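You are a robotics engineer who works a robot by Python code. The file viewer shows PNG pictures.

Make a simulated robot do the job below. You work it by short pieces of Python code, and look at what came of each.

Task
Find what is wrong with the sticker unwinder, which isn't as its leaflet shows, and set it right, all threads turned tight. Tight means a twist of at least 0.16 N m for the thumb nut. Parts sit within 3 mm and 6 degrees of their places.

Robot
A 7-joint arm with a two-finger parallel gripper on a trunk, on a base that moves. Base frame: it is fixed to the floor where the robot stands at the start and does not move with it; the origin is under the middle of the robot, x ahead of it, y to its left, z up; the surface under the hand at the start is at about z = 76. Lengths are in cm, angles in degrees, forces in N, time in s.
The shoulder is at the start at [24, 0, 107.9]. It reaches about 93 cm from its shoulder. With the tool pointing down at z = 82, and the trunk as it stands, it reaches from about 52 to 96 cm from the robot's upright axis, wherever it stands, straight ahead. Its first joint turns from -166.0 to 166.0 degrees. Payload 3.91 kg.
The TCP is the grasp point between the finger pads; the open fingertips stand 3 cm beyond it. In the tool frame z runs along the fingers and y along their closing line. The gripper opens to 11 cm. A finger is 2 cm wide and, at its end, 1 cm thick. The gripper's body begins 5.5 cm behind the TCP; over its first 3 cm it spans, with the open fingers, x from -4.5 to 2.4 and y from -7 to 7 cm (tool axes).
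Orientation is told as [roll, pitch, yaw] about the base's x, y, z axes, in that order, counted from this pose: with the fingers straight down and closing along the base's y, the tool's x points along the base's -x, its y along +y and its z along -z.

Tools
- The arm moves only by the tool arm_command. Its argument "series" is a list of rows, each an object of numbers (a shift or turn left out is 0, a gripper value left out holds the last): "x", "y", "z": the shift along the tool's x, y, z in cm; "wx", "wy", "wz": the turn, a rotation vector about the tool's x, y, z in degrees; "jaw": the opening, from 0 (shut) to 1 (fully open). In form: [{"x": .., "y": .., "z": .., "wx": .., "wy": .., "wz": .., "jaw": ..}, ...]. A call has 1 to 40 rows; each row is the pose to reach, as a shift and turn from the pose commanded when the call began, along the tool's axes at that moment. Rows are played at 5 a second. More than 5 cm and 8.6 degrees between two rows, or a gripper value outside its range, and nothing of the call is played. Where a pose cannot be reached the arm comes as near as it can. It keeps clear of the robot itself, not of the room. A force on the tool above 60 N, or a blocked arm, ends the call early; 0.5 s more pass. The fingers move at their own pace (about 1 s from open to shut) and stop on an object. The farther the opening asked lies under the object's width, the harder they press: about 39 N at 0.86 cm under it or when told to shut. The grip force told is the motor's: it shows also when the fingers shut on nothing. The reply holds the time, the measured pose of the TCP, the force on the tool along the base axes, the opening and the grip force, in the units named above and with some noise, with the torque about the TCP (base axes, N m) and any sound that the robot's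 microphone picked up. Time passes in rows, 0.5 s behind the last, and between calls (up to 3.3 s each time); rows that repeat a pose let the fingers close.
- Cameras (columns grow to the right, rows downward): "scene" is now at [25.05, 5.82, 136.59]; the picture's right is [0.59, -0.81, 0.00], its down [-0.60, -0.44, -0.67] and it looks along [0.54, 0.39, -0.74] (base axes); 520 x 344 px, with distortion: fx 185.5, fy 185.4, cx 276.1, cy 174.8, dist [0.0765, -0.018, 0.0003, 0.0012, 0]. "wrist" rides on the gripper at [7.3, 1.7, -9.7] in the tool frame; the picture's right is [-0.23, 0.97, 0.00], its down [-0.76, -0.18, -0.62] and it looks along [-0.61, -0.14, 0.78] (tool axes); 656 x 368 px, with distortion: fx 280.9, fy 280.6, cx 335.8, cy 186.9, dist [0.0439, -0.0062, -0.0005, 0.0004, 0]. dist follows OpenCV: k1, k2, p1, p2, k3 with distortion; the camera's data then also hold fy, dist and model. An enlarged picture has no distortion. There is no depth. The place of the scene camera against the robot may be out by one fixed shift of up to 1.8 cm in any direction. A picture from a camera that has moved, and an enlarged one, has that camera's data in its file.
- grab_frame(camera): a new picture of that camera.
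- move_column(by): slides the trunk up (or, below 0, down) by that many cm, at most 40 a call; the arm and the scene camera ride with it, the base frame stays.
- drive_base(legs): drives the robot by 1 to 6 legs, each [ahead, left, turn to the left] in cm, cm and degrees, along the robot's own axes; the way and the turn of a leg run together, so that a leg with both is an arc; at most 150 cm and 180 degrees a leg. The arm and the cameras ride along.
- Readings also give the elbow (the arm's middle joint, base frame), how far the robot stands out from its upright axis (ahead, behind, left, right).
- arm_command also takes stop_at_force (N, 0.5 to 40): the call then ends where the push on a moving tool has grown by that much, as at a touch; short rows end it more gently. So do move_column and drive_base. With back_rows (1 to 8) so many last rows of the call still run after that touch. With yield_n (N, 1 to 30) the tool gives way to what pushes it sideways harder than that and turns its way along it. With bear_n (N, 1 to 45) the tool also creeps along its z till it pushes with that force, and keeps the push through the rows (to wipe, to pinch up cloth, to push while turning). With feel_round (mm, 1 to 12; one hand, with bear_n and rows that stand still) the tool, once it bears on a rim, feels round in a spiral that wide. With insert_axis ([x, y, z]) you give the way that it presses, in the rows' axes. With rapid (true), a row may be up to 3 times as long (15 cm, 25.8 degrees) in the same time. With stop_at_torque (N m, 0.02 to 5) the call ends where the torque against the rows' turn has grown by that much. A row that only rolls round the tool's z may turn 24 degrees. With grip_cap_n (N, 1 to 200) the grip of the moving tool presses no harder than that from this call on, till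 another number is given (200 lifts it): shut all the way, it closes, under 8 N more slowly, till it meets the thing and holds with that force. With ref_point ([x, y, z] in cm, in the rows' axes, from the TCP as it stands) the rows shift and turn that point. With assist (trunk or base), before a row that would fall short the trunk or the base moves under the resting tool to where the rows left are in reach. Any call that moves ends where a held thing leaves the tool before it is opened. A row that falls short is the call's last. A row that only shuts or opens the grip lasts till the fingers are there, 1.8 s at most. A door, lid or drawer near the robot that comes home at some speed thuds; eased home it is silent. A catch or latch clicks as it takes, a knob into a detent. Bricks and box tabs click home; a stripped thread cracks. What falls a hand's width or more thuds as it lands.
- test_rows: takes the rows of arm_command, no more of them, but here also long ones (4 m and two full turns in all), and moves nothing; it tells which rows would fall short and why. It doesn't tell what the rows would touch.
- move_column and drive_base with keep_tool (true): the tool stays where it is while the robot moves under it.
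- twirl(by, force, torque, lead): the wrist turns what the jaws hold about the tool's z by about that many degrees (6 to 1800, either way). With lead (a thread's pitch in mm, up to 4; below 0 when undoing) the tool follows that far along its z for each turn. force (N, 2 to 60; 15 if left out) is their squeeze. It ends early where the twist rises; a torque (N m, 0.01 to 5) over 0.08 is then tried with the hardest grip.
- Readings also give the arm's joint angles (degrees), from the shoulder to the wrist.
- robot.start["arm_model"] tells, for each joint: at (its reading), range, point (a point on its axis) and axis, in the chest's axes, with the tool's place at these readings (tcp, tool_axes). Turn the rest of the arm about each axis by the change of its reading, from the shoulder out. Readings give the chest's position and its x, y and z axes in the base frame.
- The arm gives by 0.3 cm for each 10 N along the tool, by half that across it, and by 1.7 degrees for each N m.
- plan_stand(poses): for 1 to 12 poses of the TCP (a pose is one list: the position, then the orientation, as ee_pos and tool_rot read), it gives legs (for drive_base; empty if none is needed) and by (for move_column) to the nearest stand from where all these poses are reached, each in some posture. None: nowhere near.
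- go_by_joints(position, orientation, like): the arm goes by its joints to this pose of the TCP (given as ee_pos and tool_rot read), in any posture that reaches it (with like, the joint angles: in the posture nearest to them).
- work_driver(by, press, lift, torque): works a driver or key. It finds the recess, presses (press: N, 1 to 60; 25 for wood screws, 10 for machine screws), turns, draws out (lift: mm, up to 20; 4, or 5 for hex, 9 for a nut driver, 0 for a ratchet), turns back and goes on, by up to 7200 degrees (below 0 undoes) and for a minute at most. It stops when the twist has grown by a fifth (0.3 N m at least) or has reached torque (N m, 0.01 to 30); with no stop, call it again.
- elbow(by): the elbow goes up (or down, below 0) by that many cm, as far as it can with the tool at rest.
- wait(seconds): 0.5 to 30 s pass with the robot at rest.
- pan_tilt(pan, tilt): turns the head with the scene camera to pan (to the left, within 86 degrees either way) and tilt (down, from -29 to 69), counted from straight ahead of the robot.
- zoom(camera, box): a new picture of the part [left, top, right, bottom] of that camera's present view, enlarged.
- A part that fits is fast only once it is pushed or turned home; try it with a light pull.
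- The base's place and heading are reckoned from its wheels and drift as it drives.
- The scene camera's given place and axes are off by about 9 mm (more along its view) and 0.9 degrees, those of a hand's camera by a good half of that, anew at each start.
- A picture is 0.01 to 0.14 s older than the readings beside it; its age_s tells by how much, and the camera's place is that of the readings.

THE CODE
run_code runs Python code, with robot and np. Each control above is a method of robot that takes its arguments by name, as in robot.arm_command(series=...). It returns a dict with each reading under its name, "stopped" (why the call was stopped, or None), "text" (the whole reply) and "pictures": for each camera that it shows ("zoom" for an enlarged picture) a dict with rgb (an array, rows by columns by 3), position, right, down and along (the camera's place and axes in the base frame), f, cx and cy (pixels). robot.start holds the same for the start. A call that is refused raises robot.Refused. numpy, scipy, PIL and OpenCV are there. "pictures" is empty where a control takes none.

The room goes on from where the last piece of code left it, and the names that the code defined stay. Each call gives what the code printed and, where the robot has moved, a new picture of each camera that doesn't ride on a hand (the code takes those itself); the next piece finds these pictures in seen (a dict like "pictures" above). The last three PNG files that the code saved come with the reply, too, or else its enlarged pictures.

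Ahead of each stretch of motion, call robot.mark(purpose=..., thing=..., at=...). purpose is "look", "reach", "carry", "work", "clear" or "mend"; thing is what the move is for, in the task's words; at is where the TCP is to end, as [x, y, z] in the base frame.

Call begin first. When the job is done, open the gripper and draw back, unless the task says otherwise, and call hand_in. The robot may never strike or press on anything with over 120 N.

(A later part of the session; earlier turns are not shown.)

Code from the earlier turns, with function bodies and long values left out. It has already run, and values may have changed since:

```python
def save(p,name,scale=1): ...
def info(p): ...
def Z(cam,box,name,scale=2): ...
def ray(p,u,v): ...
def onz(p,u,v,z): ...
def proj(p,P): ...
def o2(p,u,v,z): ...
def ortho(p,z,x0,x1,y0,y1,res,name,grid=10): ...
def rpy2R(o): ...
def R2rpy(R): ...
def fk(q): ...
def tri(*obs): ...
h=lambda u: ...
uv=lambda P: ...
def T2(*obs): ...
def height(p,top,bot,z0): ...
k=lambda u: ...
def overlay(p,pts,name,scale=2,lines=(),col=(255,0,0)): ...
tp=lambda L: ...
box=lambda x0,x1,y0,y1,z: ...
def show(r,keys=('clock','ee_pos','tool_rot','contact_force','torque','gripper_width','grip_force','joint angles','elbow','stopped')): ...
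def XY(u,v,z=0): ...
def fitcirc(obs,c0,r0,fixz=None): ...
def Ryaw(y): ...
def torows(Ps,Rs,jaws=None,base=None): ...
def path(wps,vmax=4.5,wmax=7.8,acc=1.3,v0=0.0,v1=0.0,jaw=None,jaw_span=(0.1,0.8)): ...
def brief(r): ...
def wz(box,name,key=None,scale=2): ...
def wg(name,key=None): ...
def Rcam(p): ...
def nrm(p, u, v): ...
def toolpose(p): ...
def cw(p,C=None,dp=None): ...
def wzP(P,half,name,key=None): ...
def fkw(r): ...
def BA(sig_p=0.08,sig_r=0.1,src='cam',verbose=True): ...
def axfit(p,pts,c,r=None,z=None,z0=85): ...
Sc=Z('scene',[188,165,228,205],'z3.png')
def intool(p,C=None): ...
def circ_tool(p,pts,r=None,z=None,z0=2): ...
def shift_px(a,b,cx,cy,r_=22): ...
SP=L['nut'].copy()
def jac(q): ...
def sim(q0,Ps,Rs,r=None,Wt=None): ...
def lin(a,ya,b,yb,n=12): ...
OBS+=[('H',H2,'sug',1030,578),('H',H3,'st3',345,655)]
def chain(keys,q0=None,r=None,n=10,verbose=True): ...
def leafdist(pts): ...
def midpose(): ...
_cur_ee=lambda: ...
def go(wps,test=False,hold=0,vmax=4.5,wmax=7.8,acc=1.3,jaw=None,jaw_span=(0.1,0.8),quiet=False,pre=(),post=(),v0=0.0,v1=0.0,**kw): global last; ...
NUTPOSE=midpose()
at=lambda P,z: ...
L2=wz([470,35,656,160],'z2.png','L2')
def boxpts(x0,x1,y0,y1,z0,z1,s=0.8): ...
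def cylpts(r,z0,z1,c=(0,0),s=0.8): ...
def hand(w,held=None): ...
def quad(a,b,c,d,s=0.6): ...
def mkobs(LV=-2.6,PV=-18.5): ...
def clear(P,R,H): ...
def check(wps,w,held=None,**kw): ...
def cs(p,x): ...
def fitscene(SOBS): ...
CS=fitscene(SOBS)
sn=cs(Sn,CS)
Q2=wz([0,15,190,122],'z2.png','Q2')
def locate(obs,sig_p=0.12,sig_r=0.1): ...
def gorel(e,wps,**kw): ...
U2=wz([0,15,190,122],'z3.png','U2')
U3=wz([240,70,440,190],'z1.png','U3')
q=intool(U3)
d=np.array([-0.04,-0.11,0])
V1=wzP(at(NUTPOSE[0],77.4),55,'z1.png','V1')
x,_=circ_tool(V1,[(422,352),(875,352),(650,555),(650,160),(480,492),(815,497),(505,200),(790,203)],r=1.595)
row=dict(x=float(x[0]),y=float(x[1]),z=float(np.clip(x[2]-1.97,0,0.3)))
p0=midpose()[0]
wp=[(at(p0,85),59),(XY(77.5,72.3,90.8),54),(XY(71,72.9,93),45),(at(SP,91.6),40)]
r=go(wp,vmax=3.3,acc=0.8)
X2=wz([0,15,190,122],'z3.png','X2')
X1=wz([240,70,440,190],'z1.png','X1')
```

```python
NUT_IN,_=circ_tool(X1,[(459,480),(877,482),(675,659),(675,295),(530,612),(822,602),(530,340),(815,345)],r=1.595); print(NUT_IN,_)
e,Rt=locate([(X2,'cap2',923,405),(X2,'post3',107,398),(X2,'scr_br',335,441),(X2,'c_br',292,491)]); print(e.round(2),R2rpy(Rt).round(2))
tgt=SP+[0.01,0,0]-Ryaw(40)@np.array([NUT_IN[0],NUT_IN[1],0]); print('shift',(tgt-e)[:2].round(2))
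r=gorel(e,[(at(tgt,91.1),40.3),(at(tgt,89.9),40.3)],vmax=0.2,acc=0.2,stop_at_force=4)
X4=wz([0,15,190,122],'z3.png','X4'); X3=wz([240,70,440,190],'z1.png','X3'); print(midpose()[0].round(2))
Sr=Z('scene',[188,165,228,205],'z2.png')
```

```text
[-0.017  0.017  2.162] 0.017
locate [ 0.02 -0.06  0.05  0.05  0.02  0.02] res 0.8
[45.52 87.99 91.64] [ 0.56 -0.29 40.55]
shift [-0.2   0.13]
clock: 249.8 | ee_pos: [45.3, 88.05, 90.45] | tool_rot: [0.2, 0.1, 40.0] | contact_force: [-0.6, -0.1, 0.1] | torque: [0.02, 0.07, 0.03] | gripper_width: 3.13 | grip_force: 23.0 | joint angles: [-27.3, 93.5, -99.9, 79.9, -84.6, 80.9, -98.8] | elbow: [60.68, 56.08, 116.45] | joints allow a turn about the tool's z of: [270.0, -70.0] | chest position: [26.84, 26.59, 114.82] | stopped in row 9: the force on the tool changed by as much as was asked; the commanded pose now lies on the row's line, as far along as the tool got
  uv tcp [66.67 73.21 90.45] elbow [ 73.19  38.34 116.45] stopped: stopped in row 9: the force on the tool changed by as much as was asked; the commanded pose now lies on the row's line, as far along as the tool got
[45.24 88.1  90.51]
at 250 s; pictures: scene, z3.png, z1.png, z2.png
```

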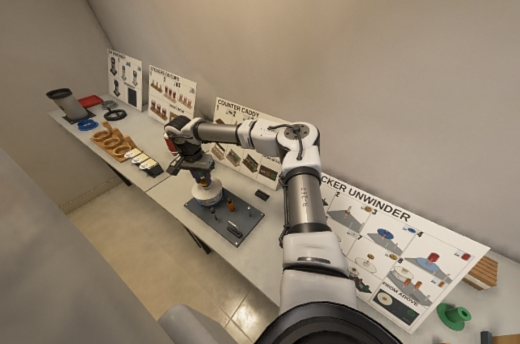

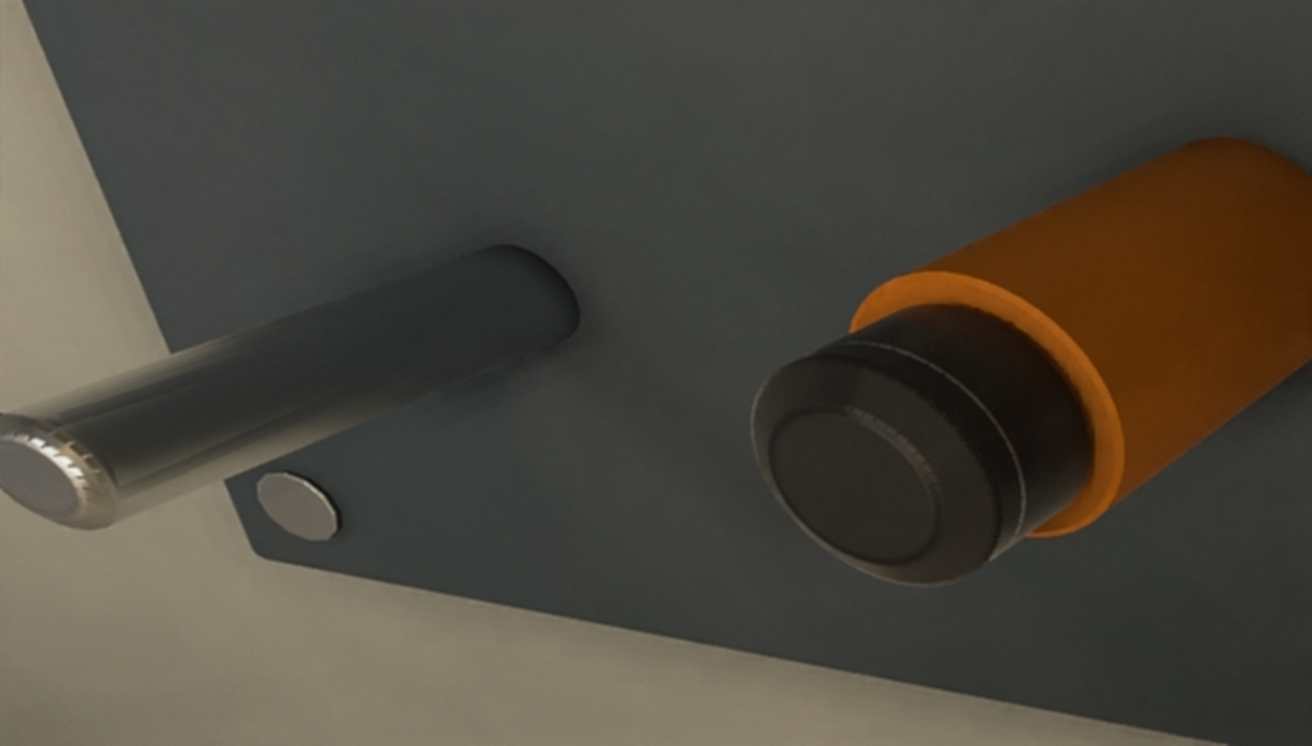

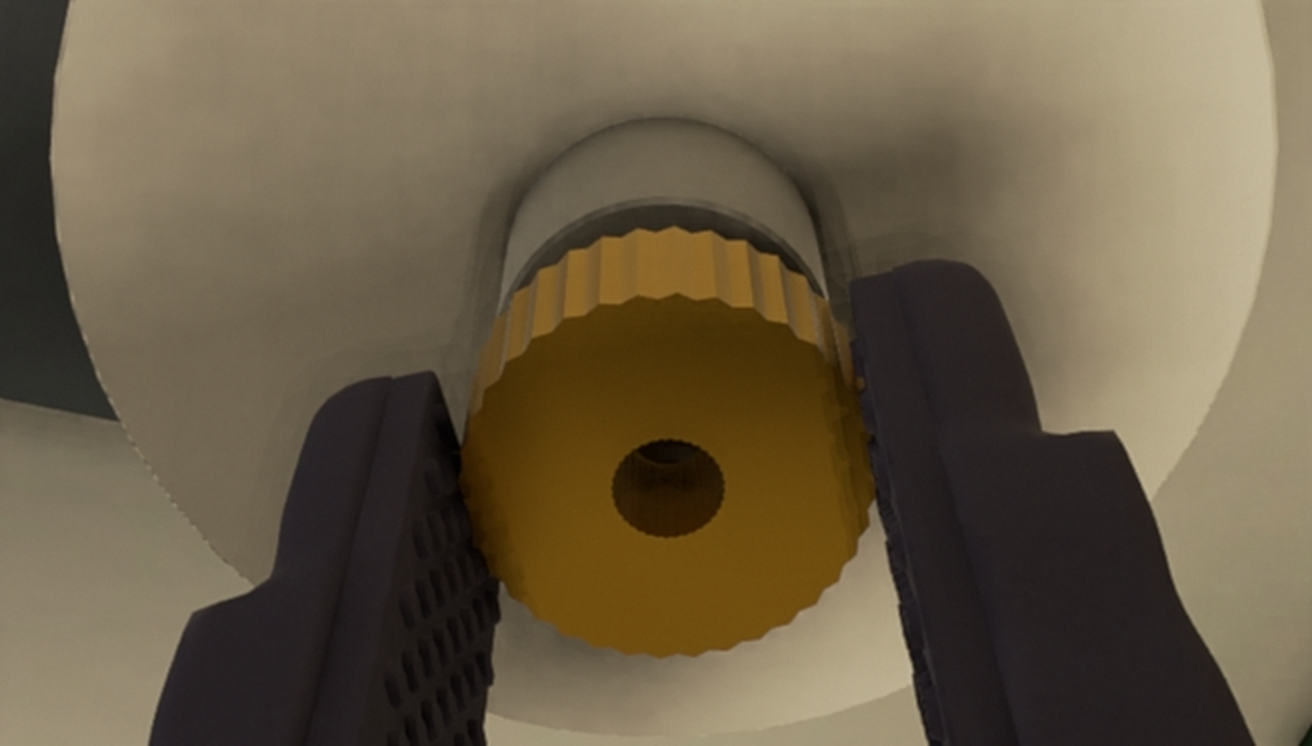

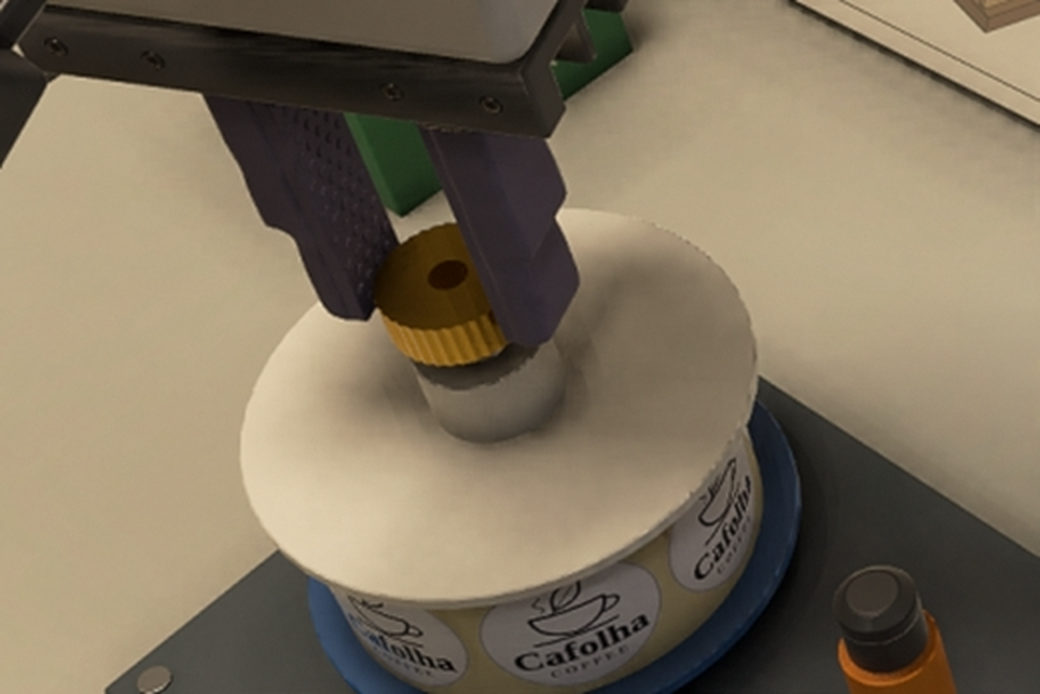

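```python
robot.mark(purpose='work',thing='thumb nut: screw it on and tighten',at=[45.3,88.1,89.9])
ang=[6,18,36,56,76,96,116,136,156,176,196,216,234,246,250]
r=robot.arm_command(series=[dict(wz=float(a)) for a in ang],bear_n=5,stop_at_torque=0.15); last=r; brief(r)
X5=wz([240,70,440,190],'z1.png','X5'); print(midpose()[0].round(2))
Sr2=Z('scene',[188,165,228,205],'z2.png')
```

```text
clock: 253.2 | ee_pos: [45.46, 88.11, 90.45] | tool_rot: [0.0, 0.0, 149.9] | contact_force: [-0.5, 0.0, 4.0] | torque: [-0.1, 0.05, 0.05] | gripper_width: 3.13 | grip_force: 22.8 | joint angles: [-29.3, 101.1, -109.8, 79.8, -75.0, 72.9, 149.9] | elbow: [59.66, 56.13, 120.41] | joints allow a turn about the tool's z of: [20.0, -320.0] | chest position: [26.84, 26.56, 114.82]
  uv tcp [66.84 73.23 90.45] elbow [ 72.22  38.65 120.41] stopped: None
[45.4  88.15 90.38]
at 253 s; pictures: scene, z1.png, z2.png
```

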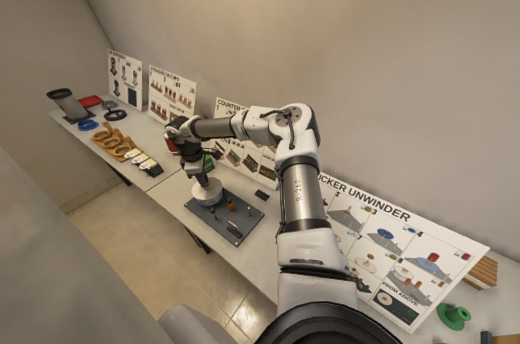

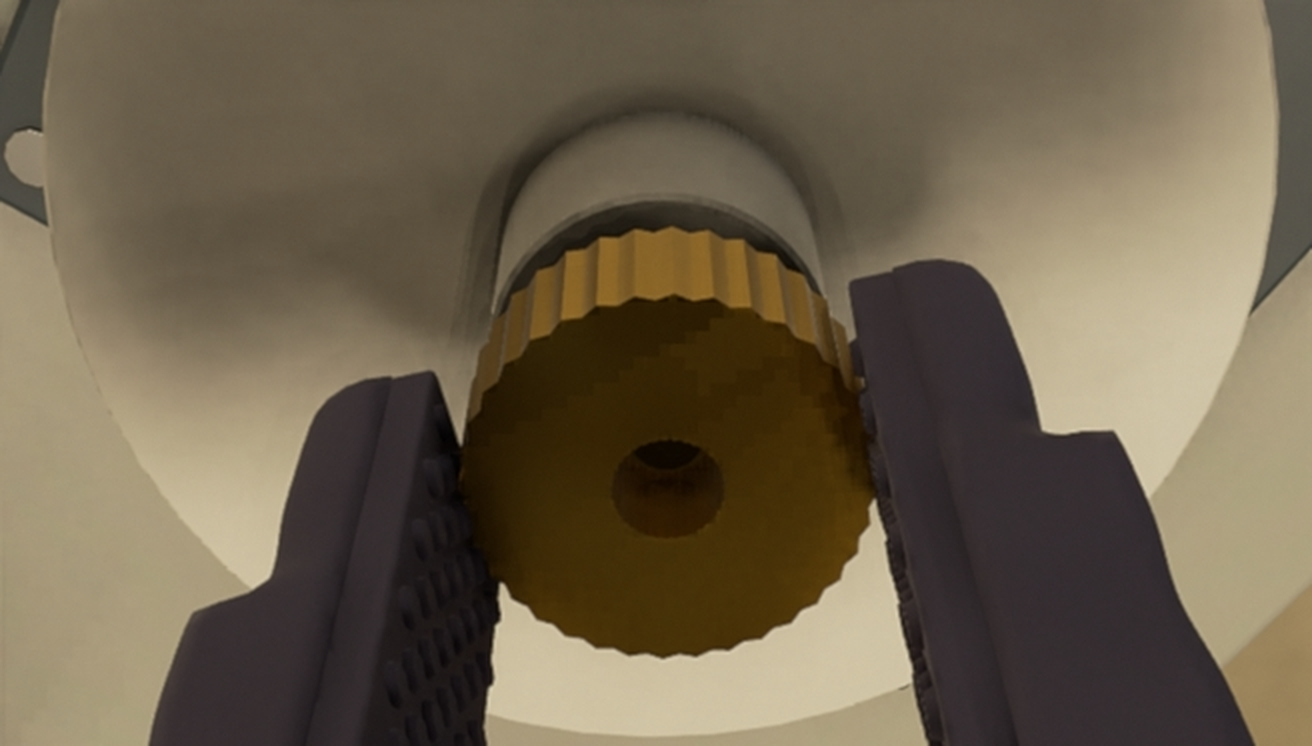

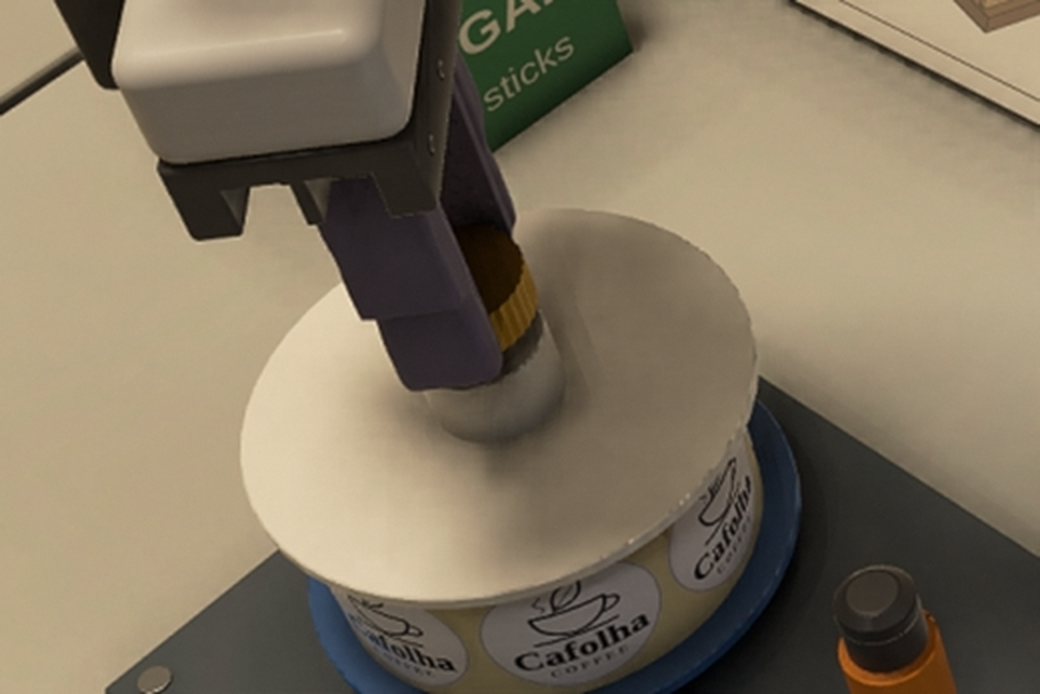

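```python
r=robot.twirl(by=1800,force=25,torque=0.27,lead=1.25); last=r; print(r['text'])
X6=wz([240,70,440,190],'z1.png','X6'); print(midpose()[0].round(2))
Sr3=Z('scene',[188,165,228,205],'z2.png')
```

```text
clock: 312.6
ee_pos: [45.31, 88.18, 89.88]
tool_rot: [-0.1, -0.4, 149.3]
contact_force: [0.7, -0.2, 0.1]
mean force: [0.18, -0.07, -0.38]
torque: [-0.03, 0.0, 0.0]
gripper_width: 4.79
grip_force: 0.2
joint angles: [-28.9, 99.6, -108.4, 80.0, -76.7, 73.4, 150.9]
elbow: [59.82, 56.36, 119.45]
trunk travel left (down, up): [-66.3, 2.0]
robot x, y, heading: [13.26, 23.0, 14.8]
stands out: [60.8, 34.0, 60.4, 34.0]
chest position: [26.85, 26.59, 114.82]
chest axes: [[0.9669, 0.2553, 0.0], [-0.2553, 0.9669, 0.0], [0.0, 0.0, 1.0]]
head pan, tilt: [35.9, 48.1]
fingers rolled: 900.0
strokes: 6
[45.28 88.2  89.97]
at 313 s; pictures: scene, z1.png, z2.png
```

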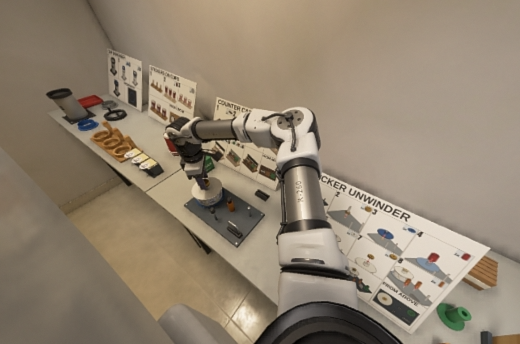

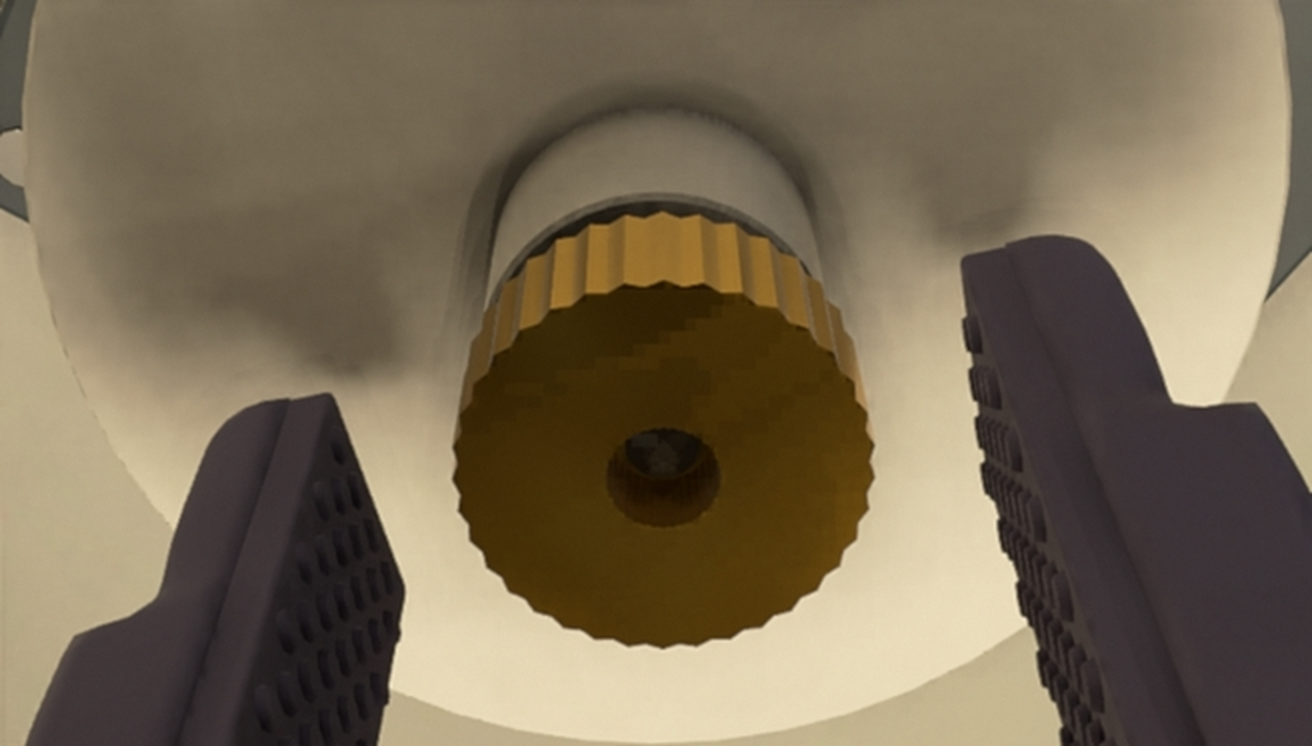

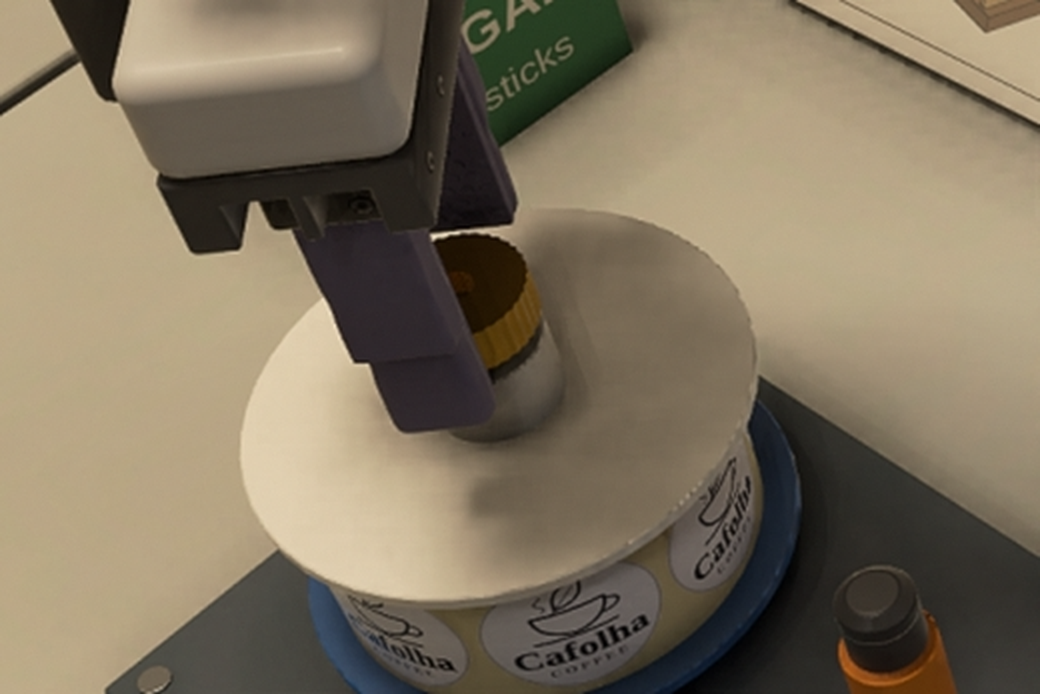

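```python
r=robot.twirl(by=1200,force=25,torque=0.27,lead=1.25); last=r; print(r['text'])
X7=wz([240,70,440,190],'z1.png','X7'); print(midpose()[0].round(2))
Sr4=Z('scene',[188,165,228,205],'z2.png')
```

```text
clock: 346.9
ee_pos: [45.36, 88.17, 89.9]
tool_rot: [0.0, -0.1, -90.8]
contact_force: [-0.8, -0.9, 0.2]
mean force: [-0.05, -0.1, 0.08]
torque: [0.0, -0.02, 0.0]
gripper_width: 4.74
grip_force: 0.0
joint angles: [-27.9, 95.3, -102.9, 79.6, -82.3, 78.4, 31.6]
elbow: [60.74, 55.8, 117.61]
trunk travel left (down, up): [-66.3, 2.0]
robot x, y, heading: [13.26, 23.0, 14.8]
stands out: [61.0, 34.0, 64.1, 34.0]
chest position: [26.85, 26.59, 114.82]
chest axes: [[0.9669, 0.2553, 0.0], [-0.2553, 0.9669, 0.0], [0.0, 0.0, 1.0]]
head pan, tilt: [35.9, 48.1]
fingers rolled: 284.0
strokes: 4
stopped: the twist at the wrist rose to the torque asked for
[45.3  88.1  89.99]
at 347 s; pictures: scene, z1.png, z2.png
```

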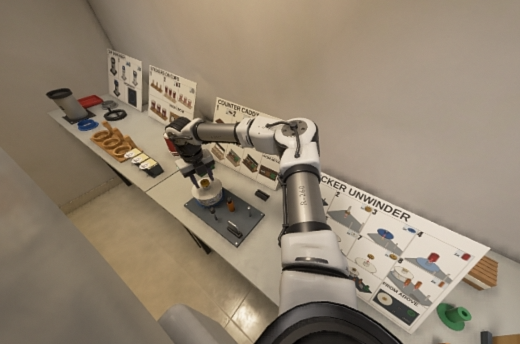

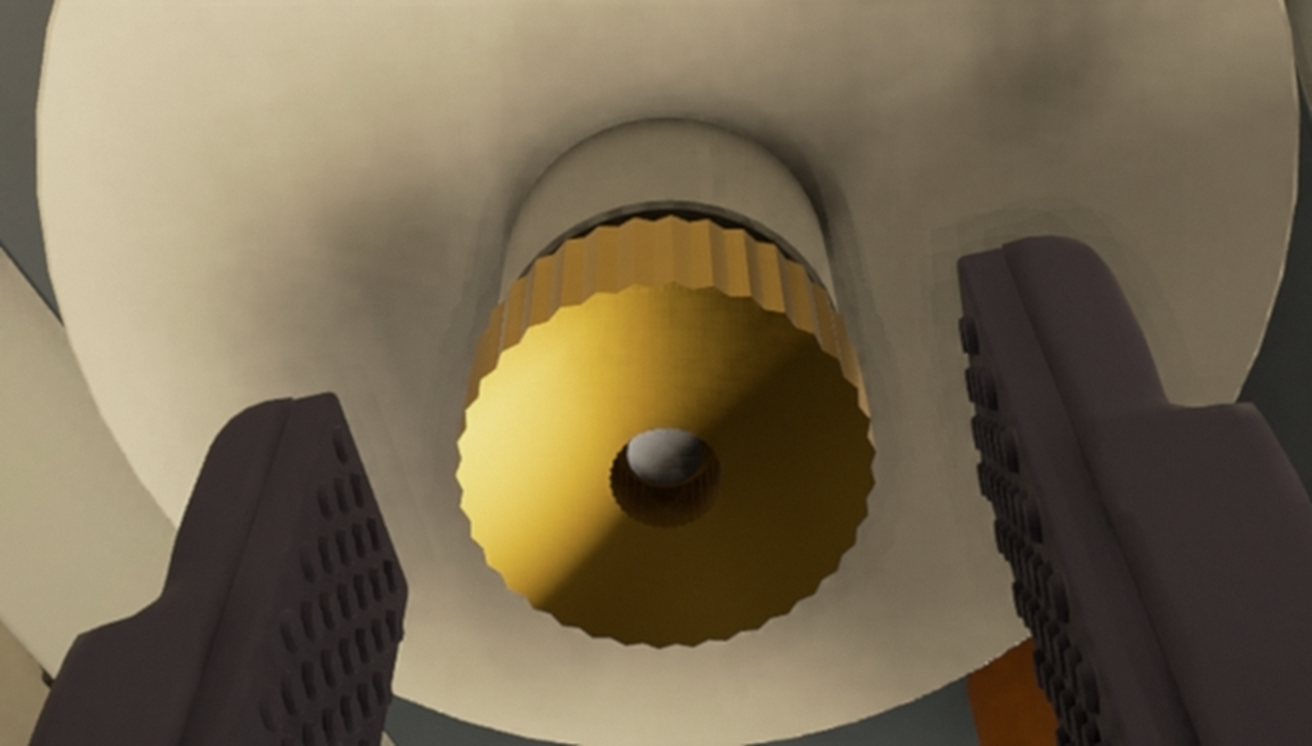

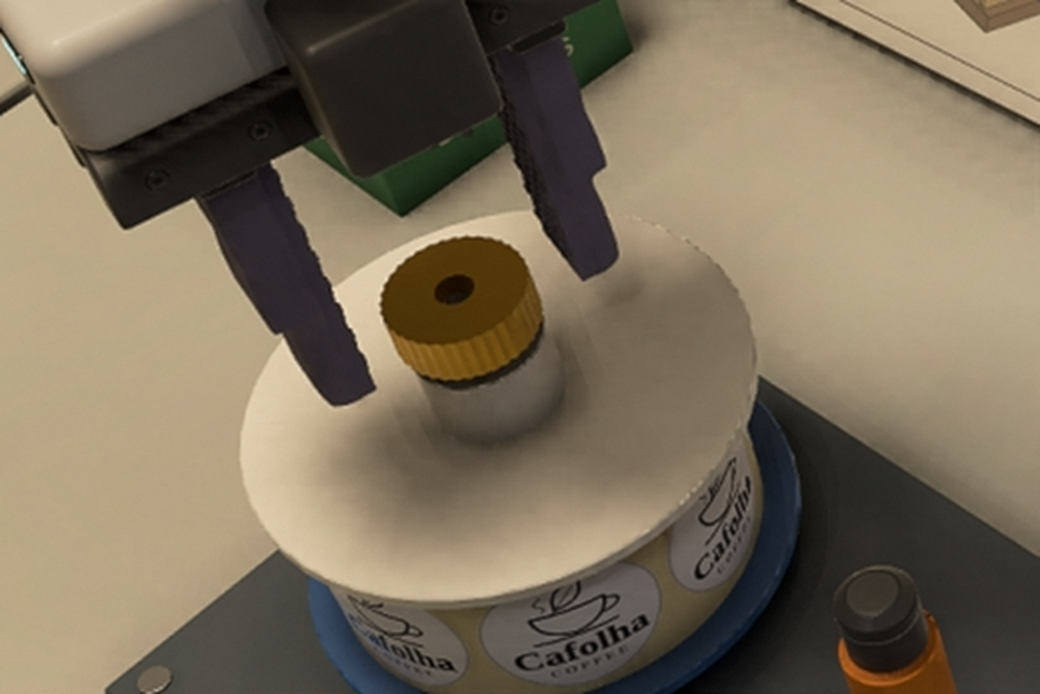

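```python
print('nut shift vs. start',shift_px(Sc,Sr4,227,145,14),'background',shift_px(Sc,Sr4,438,305,18))
print('shoulder',axfit(sn,[(434,152)],SP,r=0,z0=86),axfit(sn,[(412,158),(457,148),(432,167)],SP,r=0.6,z0=86))
s4=cs(Sr4,CS)
print('nut top',axfit(s4,[(454,289)],SP,r=0,z0=87.8),'nut bottom',axfit(s4,[(455,381),(410,368),(520,356)],SP,r=1.6,z0=86.5),'hub top',axfit(s4,[(462,391),(425,384),(525,364)],SP,r=1.5,z0=86))
pL=Z('scene',[278,222,312,262],'z1.png')
pL2=Z('scene',[335,270,385,310],'z2.png')
pL3=Z('scene',[195,172,219,192],'z3.png')
```

```text
nut shift vs. start (np.int64(0), np.int64(0)) background (np.int64(0), np.int64(0))
shoulder (array([86.03]), np.float64(0.01)) (array([86.15]), np.float64(0.069))
nut top (array([87.86]), np.float64(0.006)) nut bottom (array([86.58]), np.float64(0.012)) hub top (array([86.11]), np.float64(0.022))
at 347 s; pictures: z1.png, z2.png, z3.png
```

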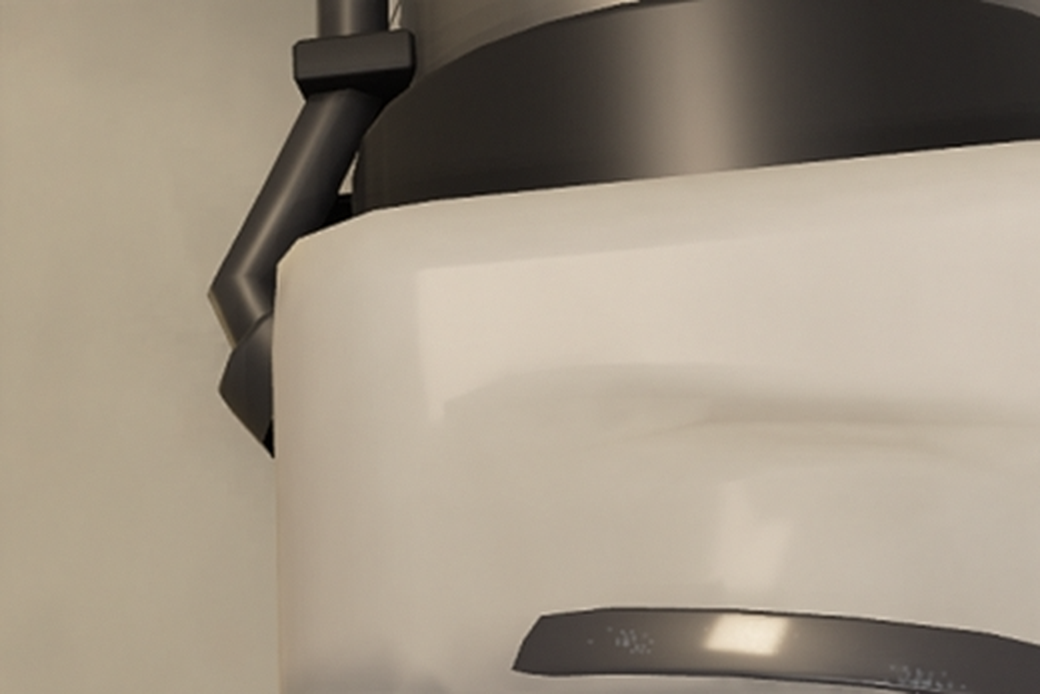

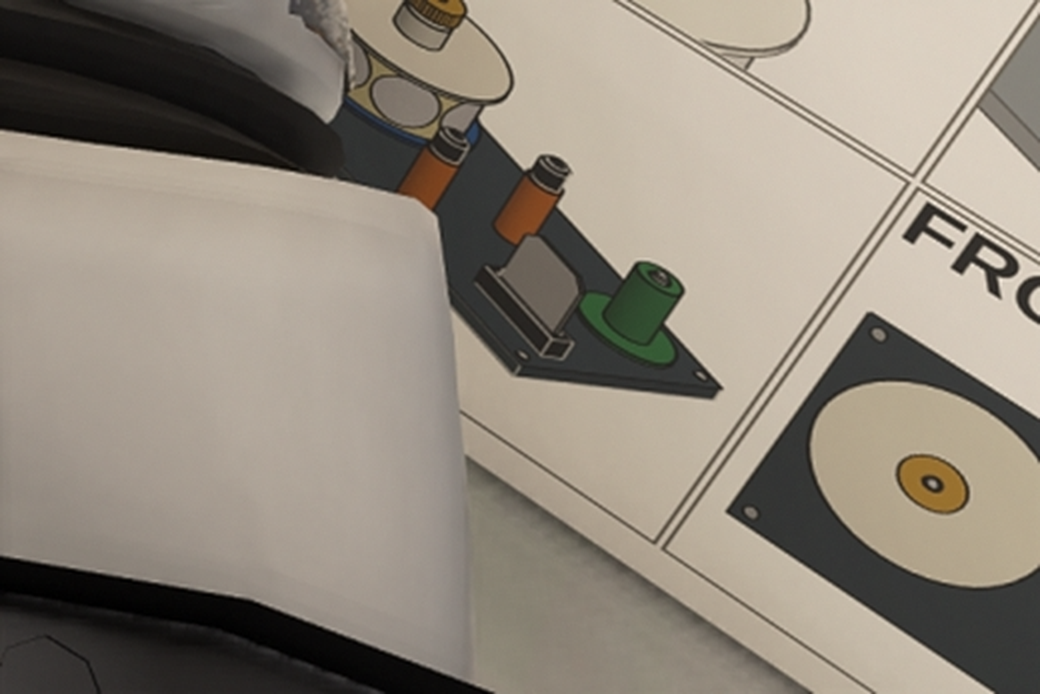

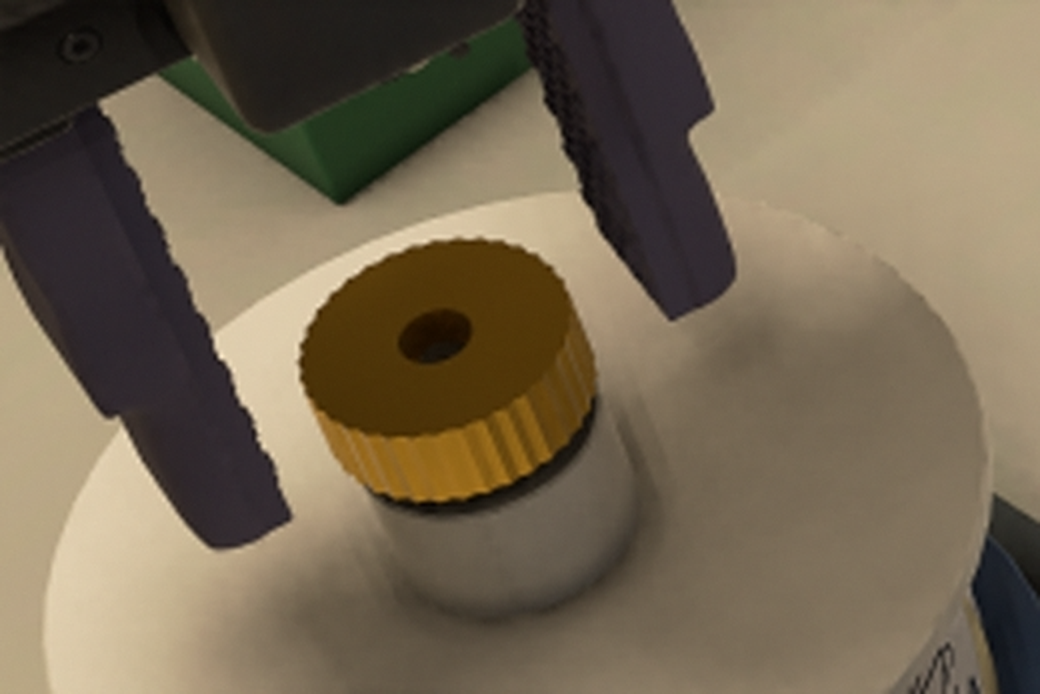

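```python
CAP1=np.array([42.14,77.28,84.77])
robot.mark(purpose='reach',thing='black cap on the bare front post',at=[42.1,77.3,86.2])
p0=midpose()[0]
wp=[(at(p0,91.6),-90),(XY(64,69,92.6),-84),(at(CAP1,91),-76),(at(CAP1,89.8),-75)]
r=go(wp,vmax=3,acc=0.8,jaw=0.32,jaw_span=(0.4,1))
Yw=wg('w.png','Yw'); Y1=wzP(CAP1,45,'z1.png','Y1'); print(midpose()[0].round(2))
```

```text
clock: 349.0 | ee_pos: [42.33, 77.35, 89.54] | tool_rot: [-0.2, 0.2, -74.8] | contact_force: [0.1, 0.1, 0.3] | torque: [-0.02, 0.0, -0.04] | gripper_width: 3.52 | grip_force: 0.1 | joint angles: [-16.6, 97.9, -102.9, 106.5, -85.8, 75.2, 31.2] | elbow: [65.12, 51.09, 118.86] | joints allow a turn about the tool's z of: [150.0, -200.0] | chest position: [26.85, 26.58, 114.82]
  uv tcp [61.02 63.65 89.54] elbow [ 76.18  32.36 118.86] stopped: None
[42.3  77.37 89.64]
at 349 s; pictures: scene, w.png, z1.png
```

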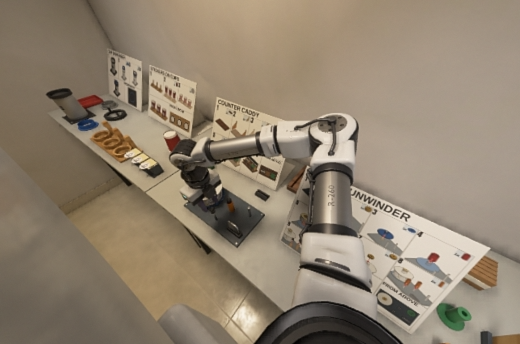

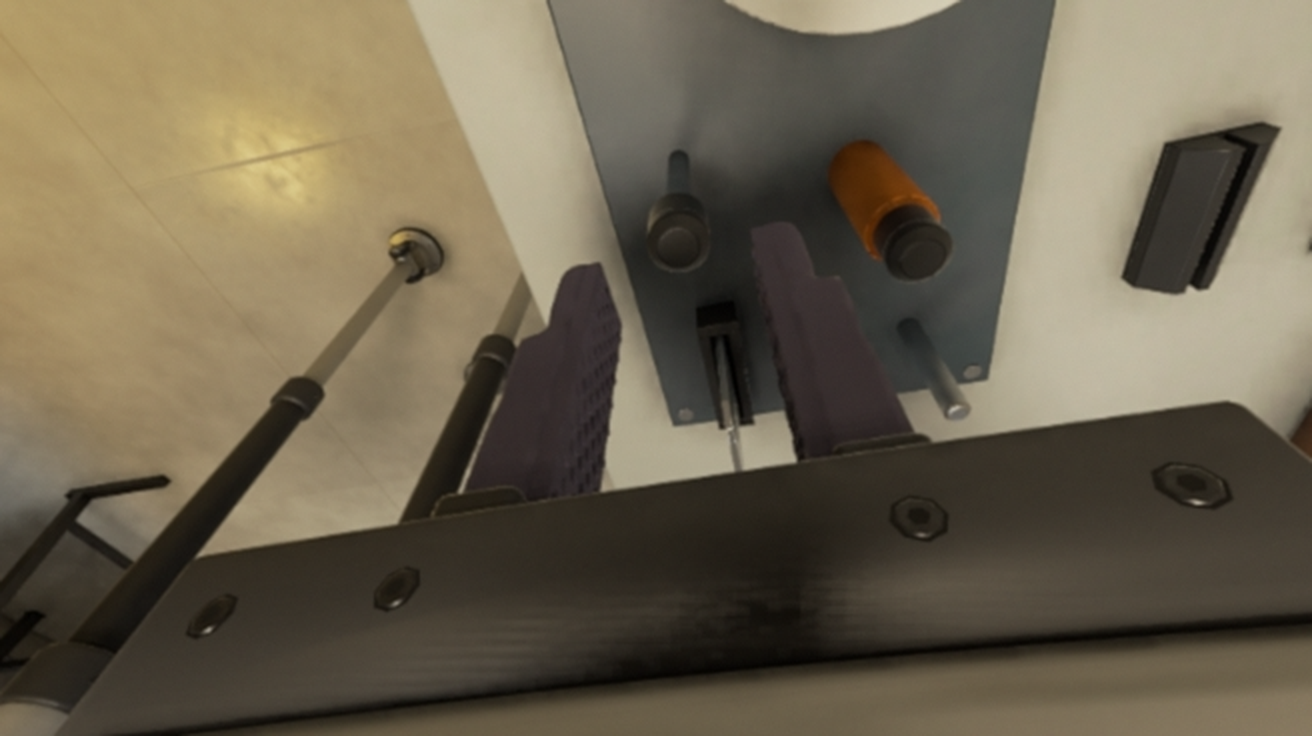

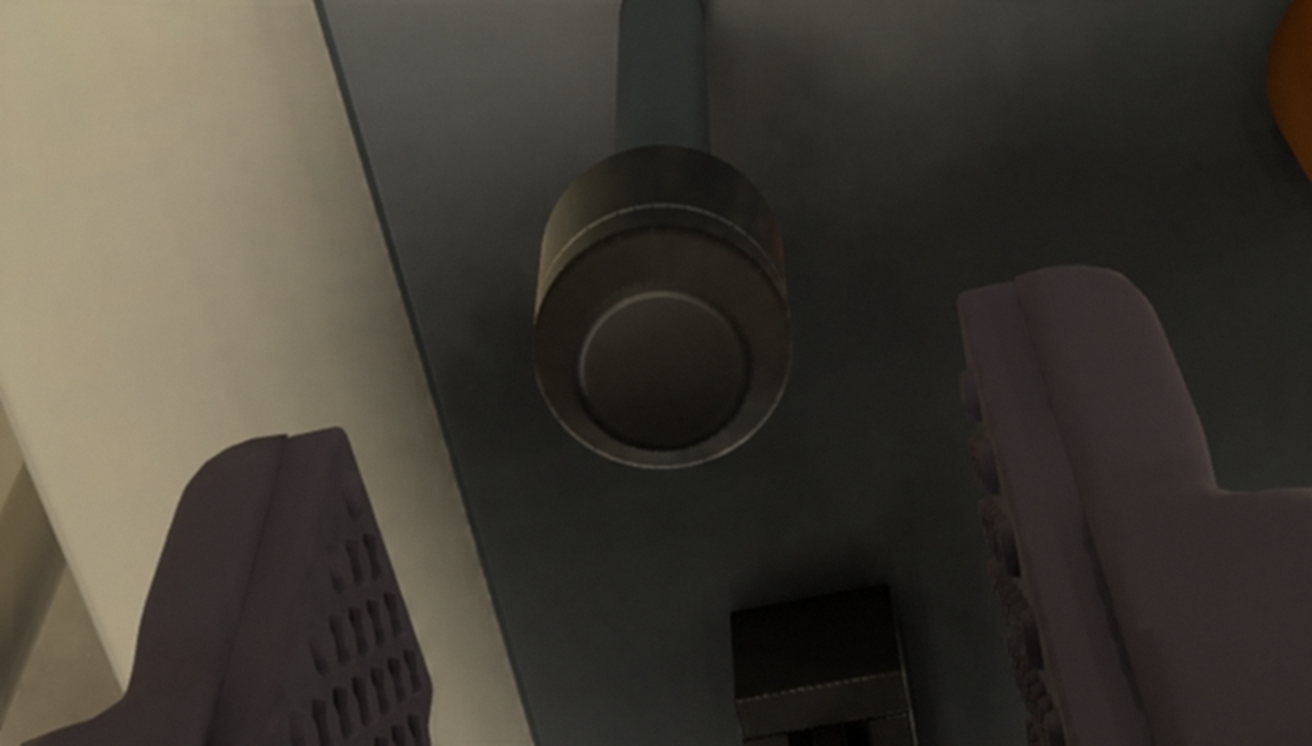

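```python
Y2=wz([400,60,520,145],'z1.png','Y2'); Y3=wz([430,150,540,215],'z2.png','Y3'); Y4=wz([290,65,390,220],'z3.png','Y4')
```

```text
at 349 s; pictures: z1.png, z2.png, z3.png
```

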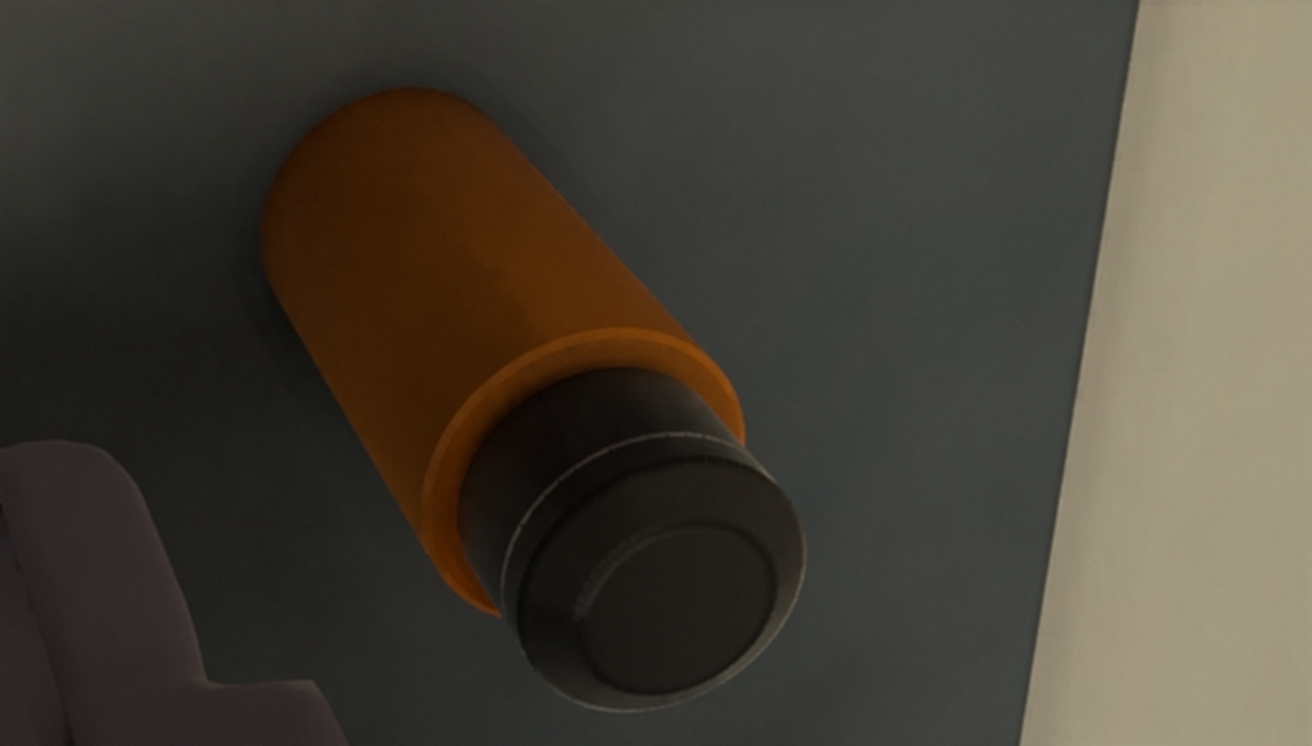

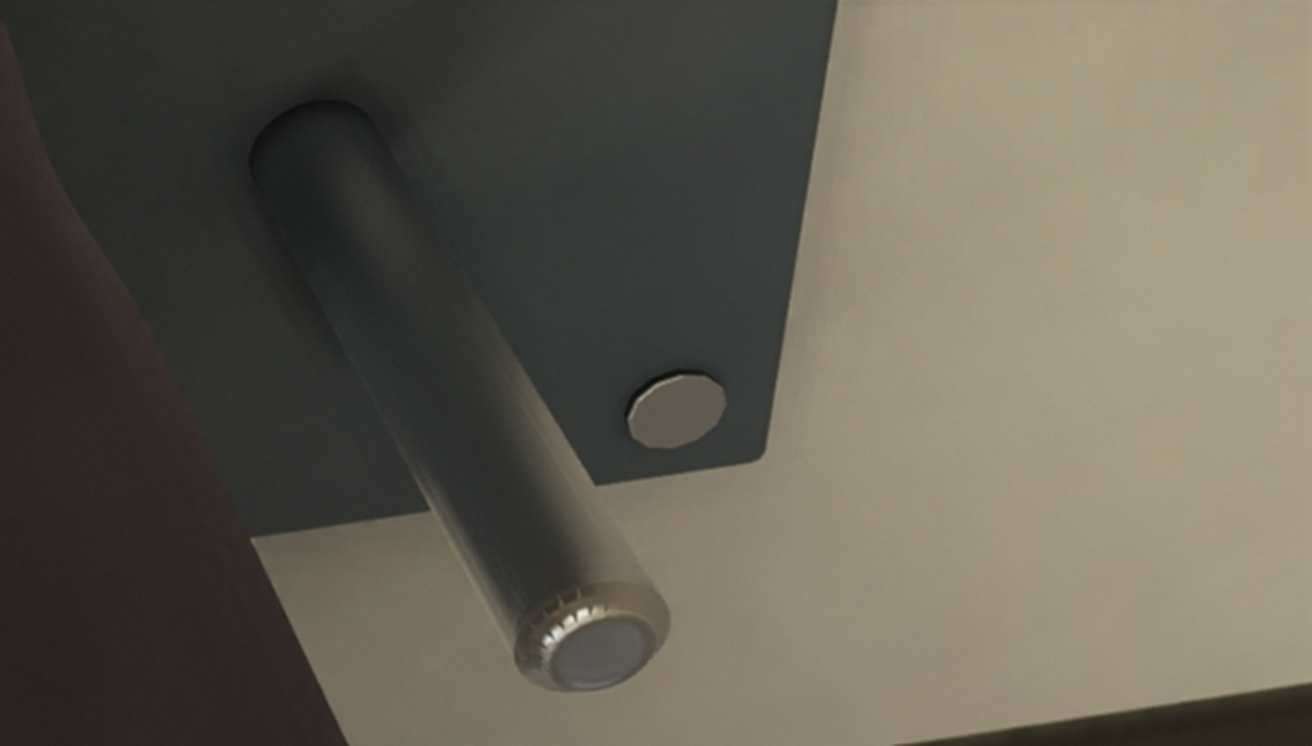

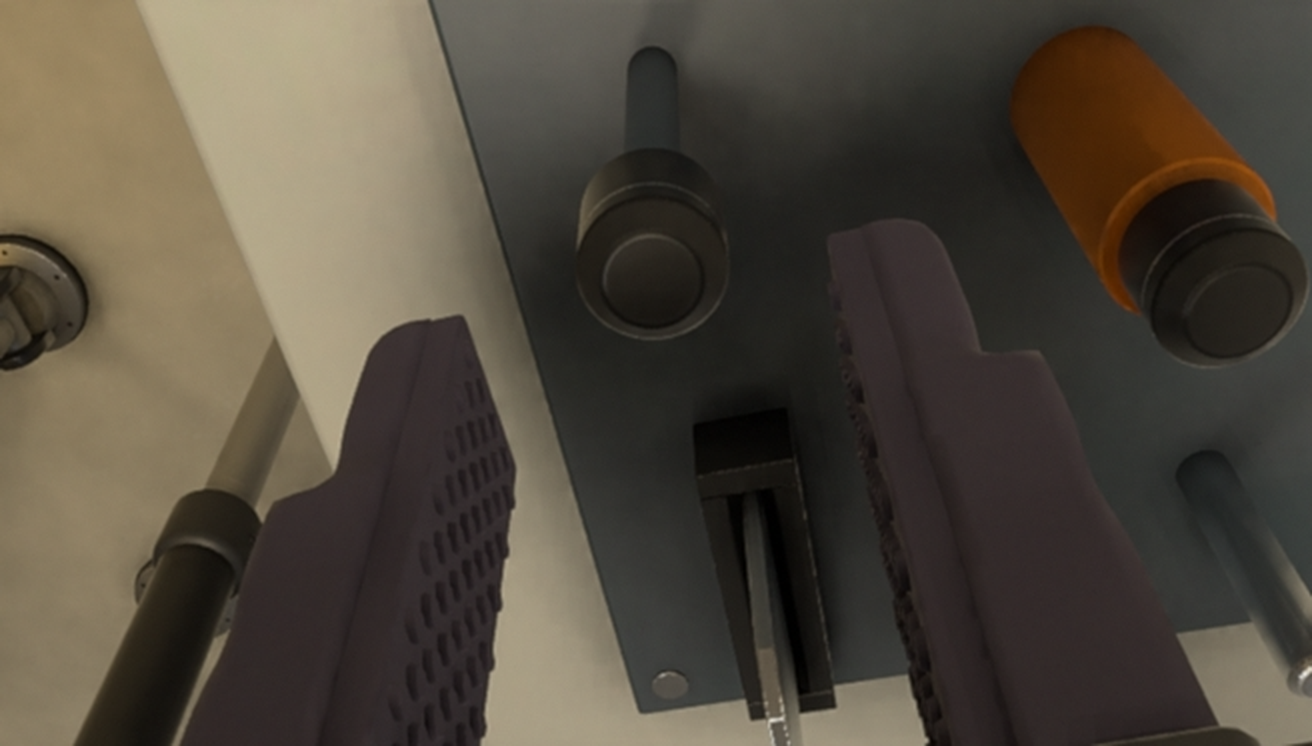

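```python
OBS+=[('Y',Y2,'cap2',678,610),('Y',Y3,'post3',601,652),('Y',Y3,'scr_br',676,411),('Y',Y3,'c_br',763,460),('Y',Y4,'scr_fr',670,684),('L',L2,'scr_fr',374,235),('Y',Y1,'cap1',664,371),
      ('Q',Q2,'cap2',1083,412),('Q',Q2,'post3',341,404),('Q',Q2,'scr_br',504,443),('U',U2,'cap2',981,403),('U',U2,'post3',228,404),('U',U2,'scr_br',428,447),('X',X2,'cap2',923,405),('X',X2,'post3',107,398),('X',X2,'scr_br',335,441)]
PLANES=[['st1','st2','sug','lf'],['cap1','cap2'],['scr_fr','scr_br','scr_fl']]
C,D,L=BA(src='mid'); CW=C.copy(); L['stud']=at(L['nut'],87.33); CAP1=L['cap1'].copy()
e=midpose()[0]+D['Y'][:3]
y1=cw(Y1,dp=np.r_[e-toolpose(Y1)[0],D['Y'][3:]])
print('cap side',axfit(y1,[(534,345),(791,340),(663,468),(663,229)],CAP1,z0=84.4),'cap bottom',axfit(y1,[(662,145),(590,166),(735,166)],CAP1,r=0.9,z0=83))
y4=cw(Y4,dp=np.r_[e-toolpose(Y4)[0],D['Y'][3:]])
print('post base',fitcirc([(y4,[(627,72),(677,70),(652,46)])],[42,77,77.15],0.4,fixz=77.15))
y2=cw(Y2,dp=np.r_[e-toolpose(Y2)[0],D['Y'][3:]])
print('roller2 top',axfit(y2,[(420,510),(745,430),(620,327),(480,380)],L['cap2'],z0=82.5),'cap2 bottom',axfit(y2,[(458,515),(620,367),(520,402)],L['cap2'],r=0.9,z0=83))
print('shift',(CAP1-e).round(2))
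```

```text
mid cost 10.4 C [-0.55 -0.34  0.21  0.16  0.29  0.05] fp [0.97 0.07]
   A [-0.   -0.02  0.   -0.04  0.01  0.01] cam-ee [-0.    0.02 -0.  ]
   B [ 0.05  0.07  0.04 -0.07 -0.06  0.03] cam-ee [-0.01  0.11  0.31]
   C [ 0.02 -0.01 -0.03 -0.   -0.02 -0.03] cam-ee [-0.   -0.01 -0.11]
   E [-0.08 -0.02 -0.   -0.01  0.03  0.02] cam-ee [-0.06  0.01 -0.05]
   F [ 0.05  0.01 -0.02  0.   -0.02 -0.01] cam-ee [-0.1  -0.07  0.03]
   H [ 0.01  0.06 -0.02  0.04  0.02 -0.06] cam-ee [-0.05 -0.16  0.16]
   L [-0.    0.02  0.01  0.01  0.   -0.  ] cam-ee [-0.3  -0.08  0.19]
   Q [ 0.   -0.05 -0.02  0.01  0.01  0.  ] cam-ee [-0.21  0.12  0.26]
   U [-0.05 -0.05  0.01  0.01  0.02 -0.03] cam-ee [-0.04  0.02  0.18]
   X [ 0.03 -0.03  0.04  0.    0.01 -0.01] cam-ee [ 0.02 -0.19  0.09]
   Y [-0.04  0.01 -0.01  0.02 -0.    0.07] cam-ee [-0.07  0.03  0.2 ]
   {'c_br': [57.92, 67.13, 77.06], 'c_fl': [35.18, 92.27, 77.14], 'cap1': [42.16, 77.33, 84.72], 'cap2': [48.96, 77.22, 84.72], 'lf': [74.04, 60.34, 75.98], 'nut': [45.34, 88.15, 87.77], 'post3': [53.02, 70.21, 83.19], 'scr_br': [56.87, 67.74, 77.22], 'scr_fl': [36.18, 91.63, 77.22], 'scr_fr': [43.1, 64.27, 77.2], 'st1': [62.24, 72.34, 75.98], 'st2': [60.77, 78.12, 75.98], 'st3': [63.88, 78.88, 76.79], 'st4': [62.25, 72.33, 76.82], 'sug': [47.38, 103.0, 75.99], 'sug2': [45.64, 110.85, 83.37]}
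   big [] fing 1.0
cap side (array([84.43,  0.89]), np.float64(0.01)) cap bottom (array([82.93]), np.float64(0.011))
post base (array([42.15, 77.31, 77.15,  0.4 ]), array([60.83, 63.66, 77.15]), np.float64(0.0))
roller2 top (array([82.73,  1.1 ]), np.float64(0.017)) cap2 bottom (array([82.95]), np.float64(0.009))
shift [-0.1  -0.04 -4.91]
at 349 s; pictures: none, as the robot has not moved
```

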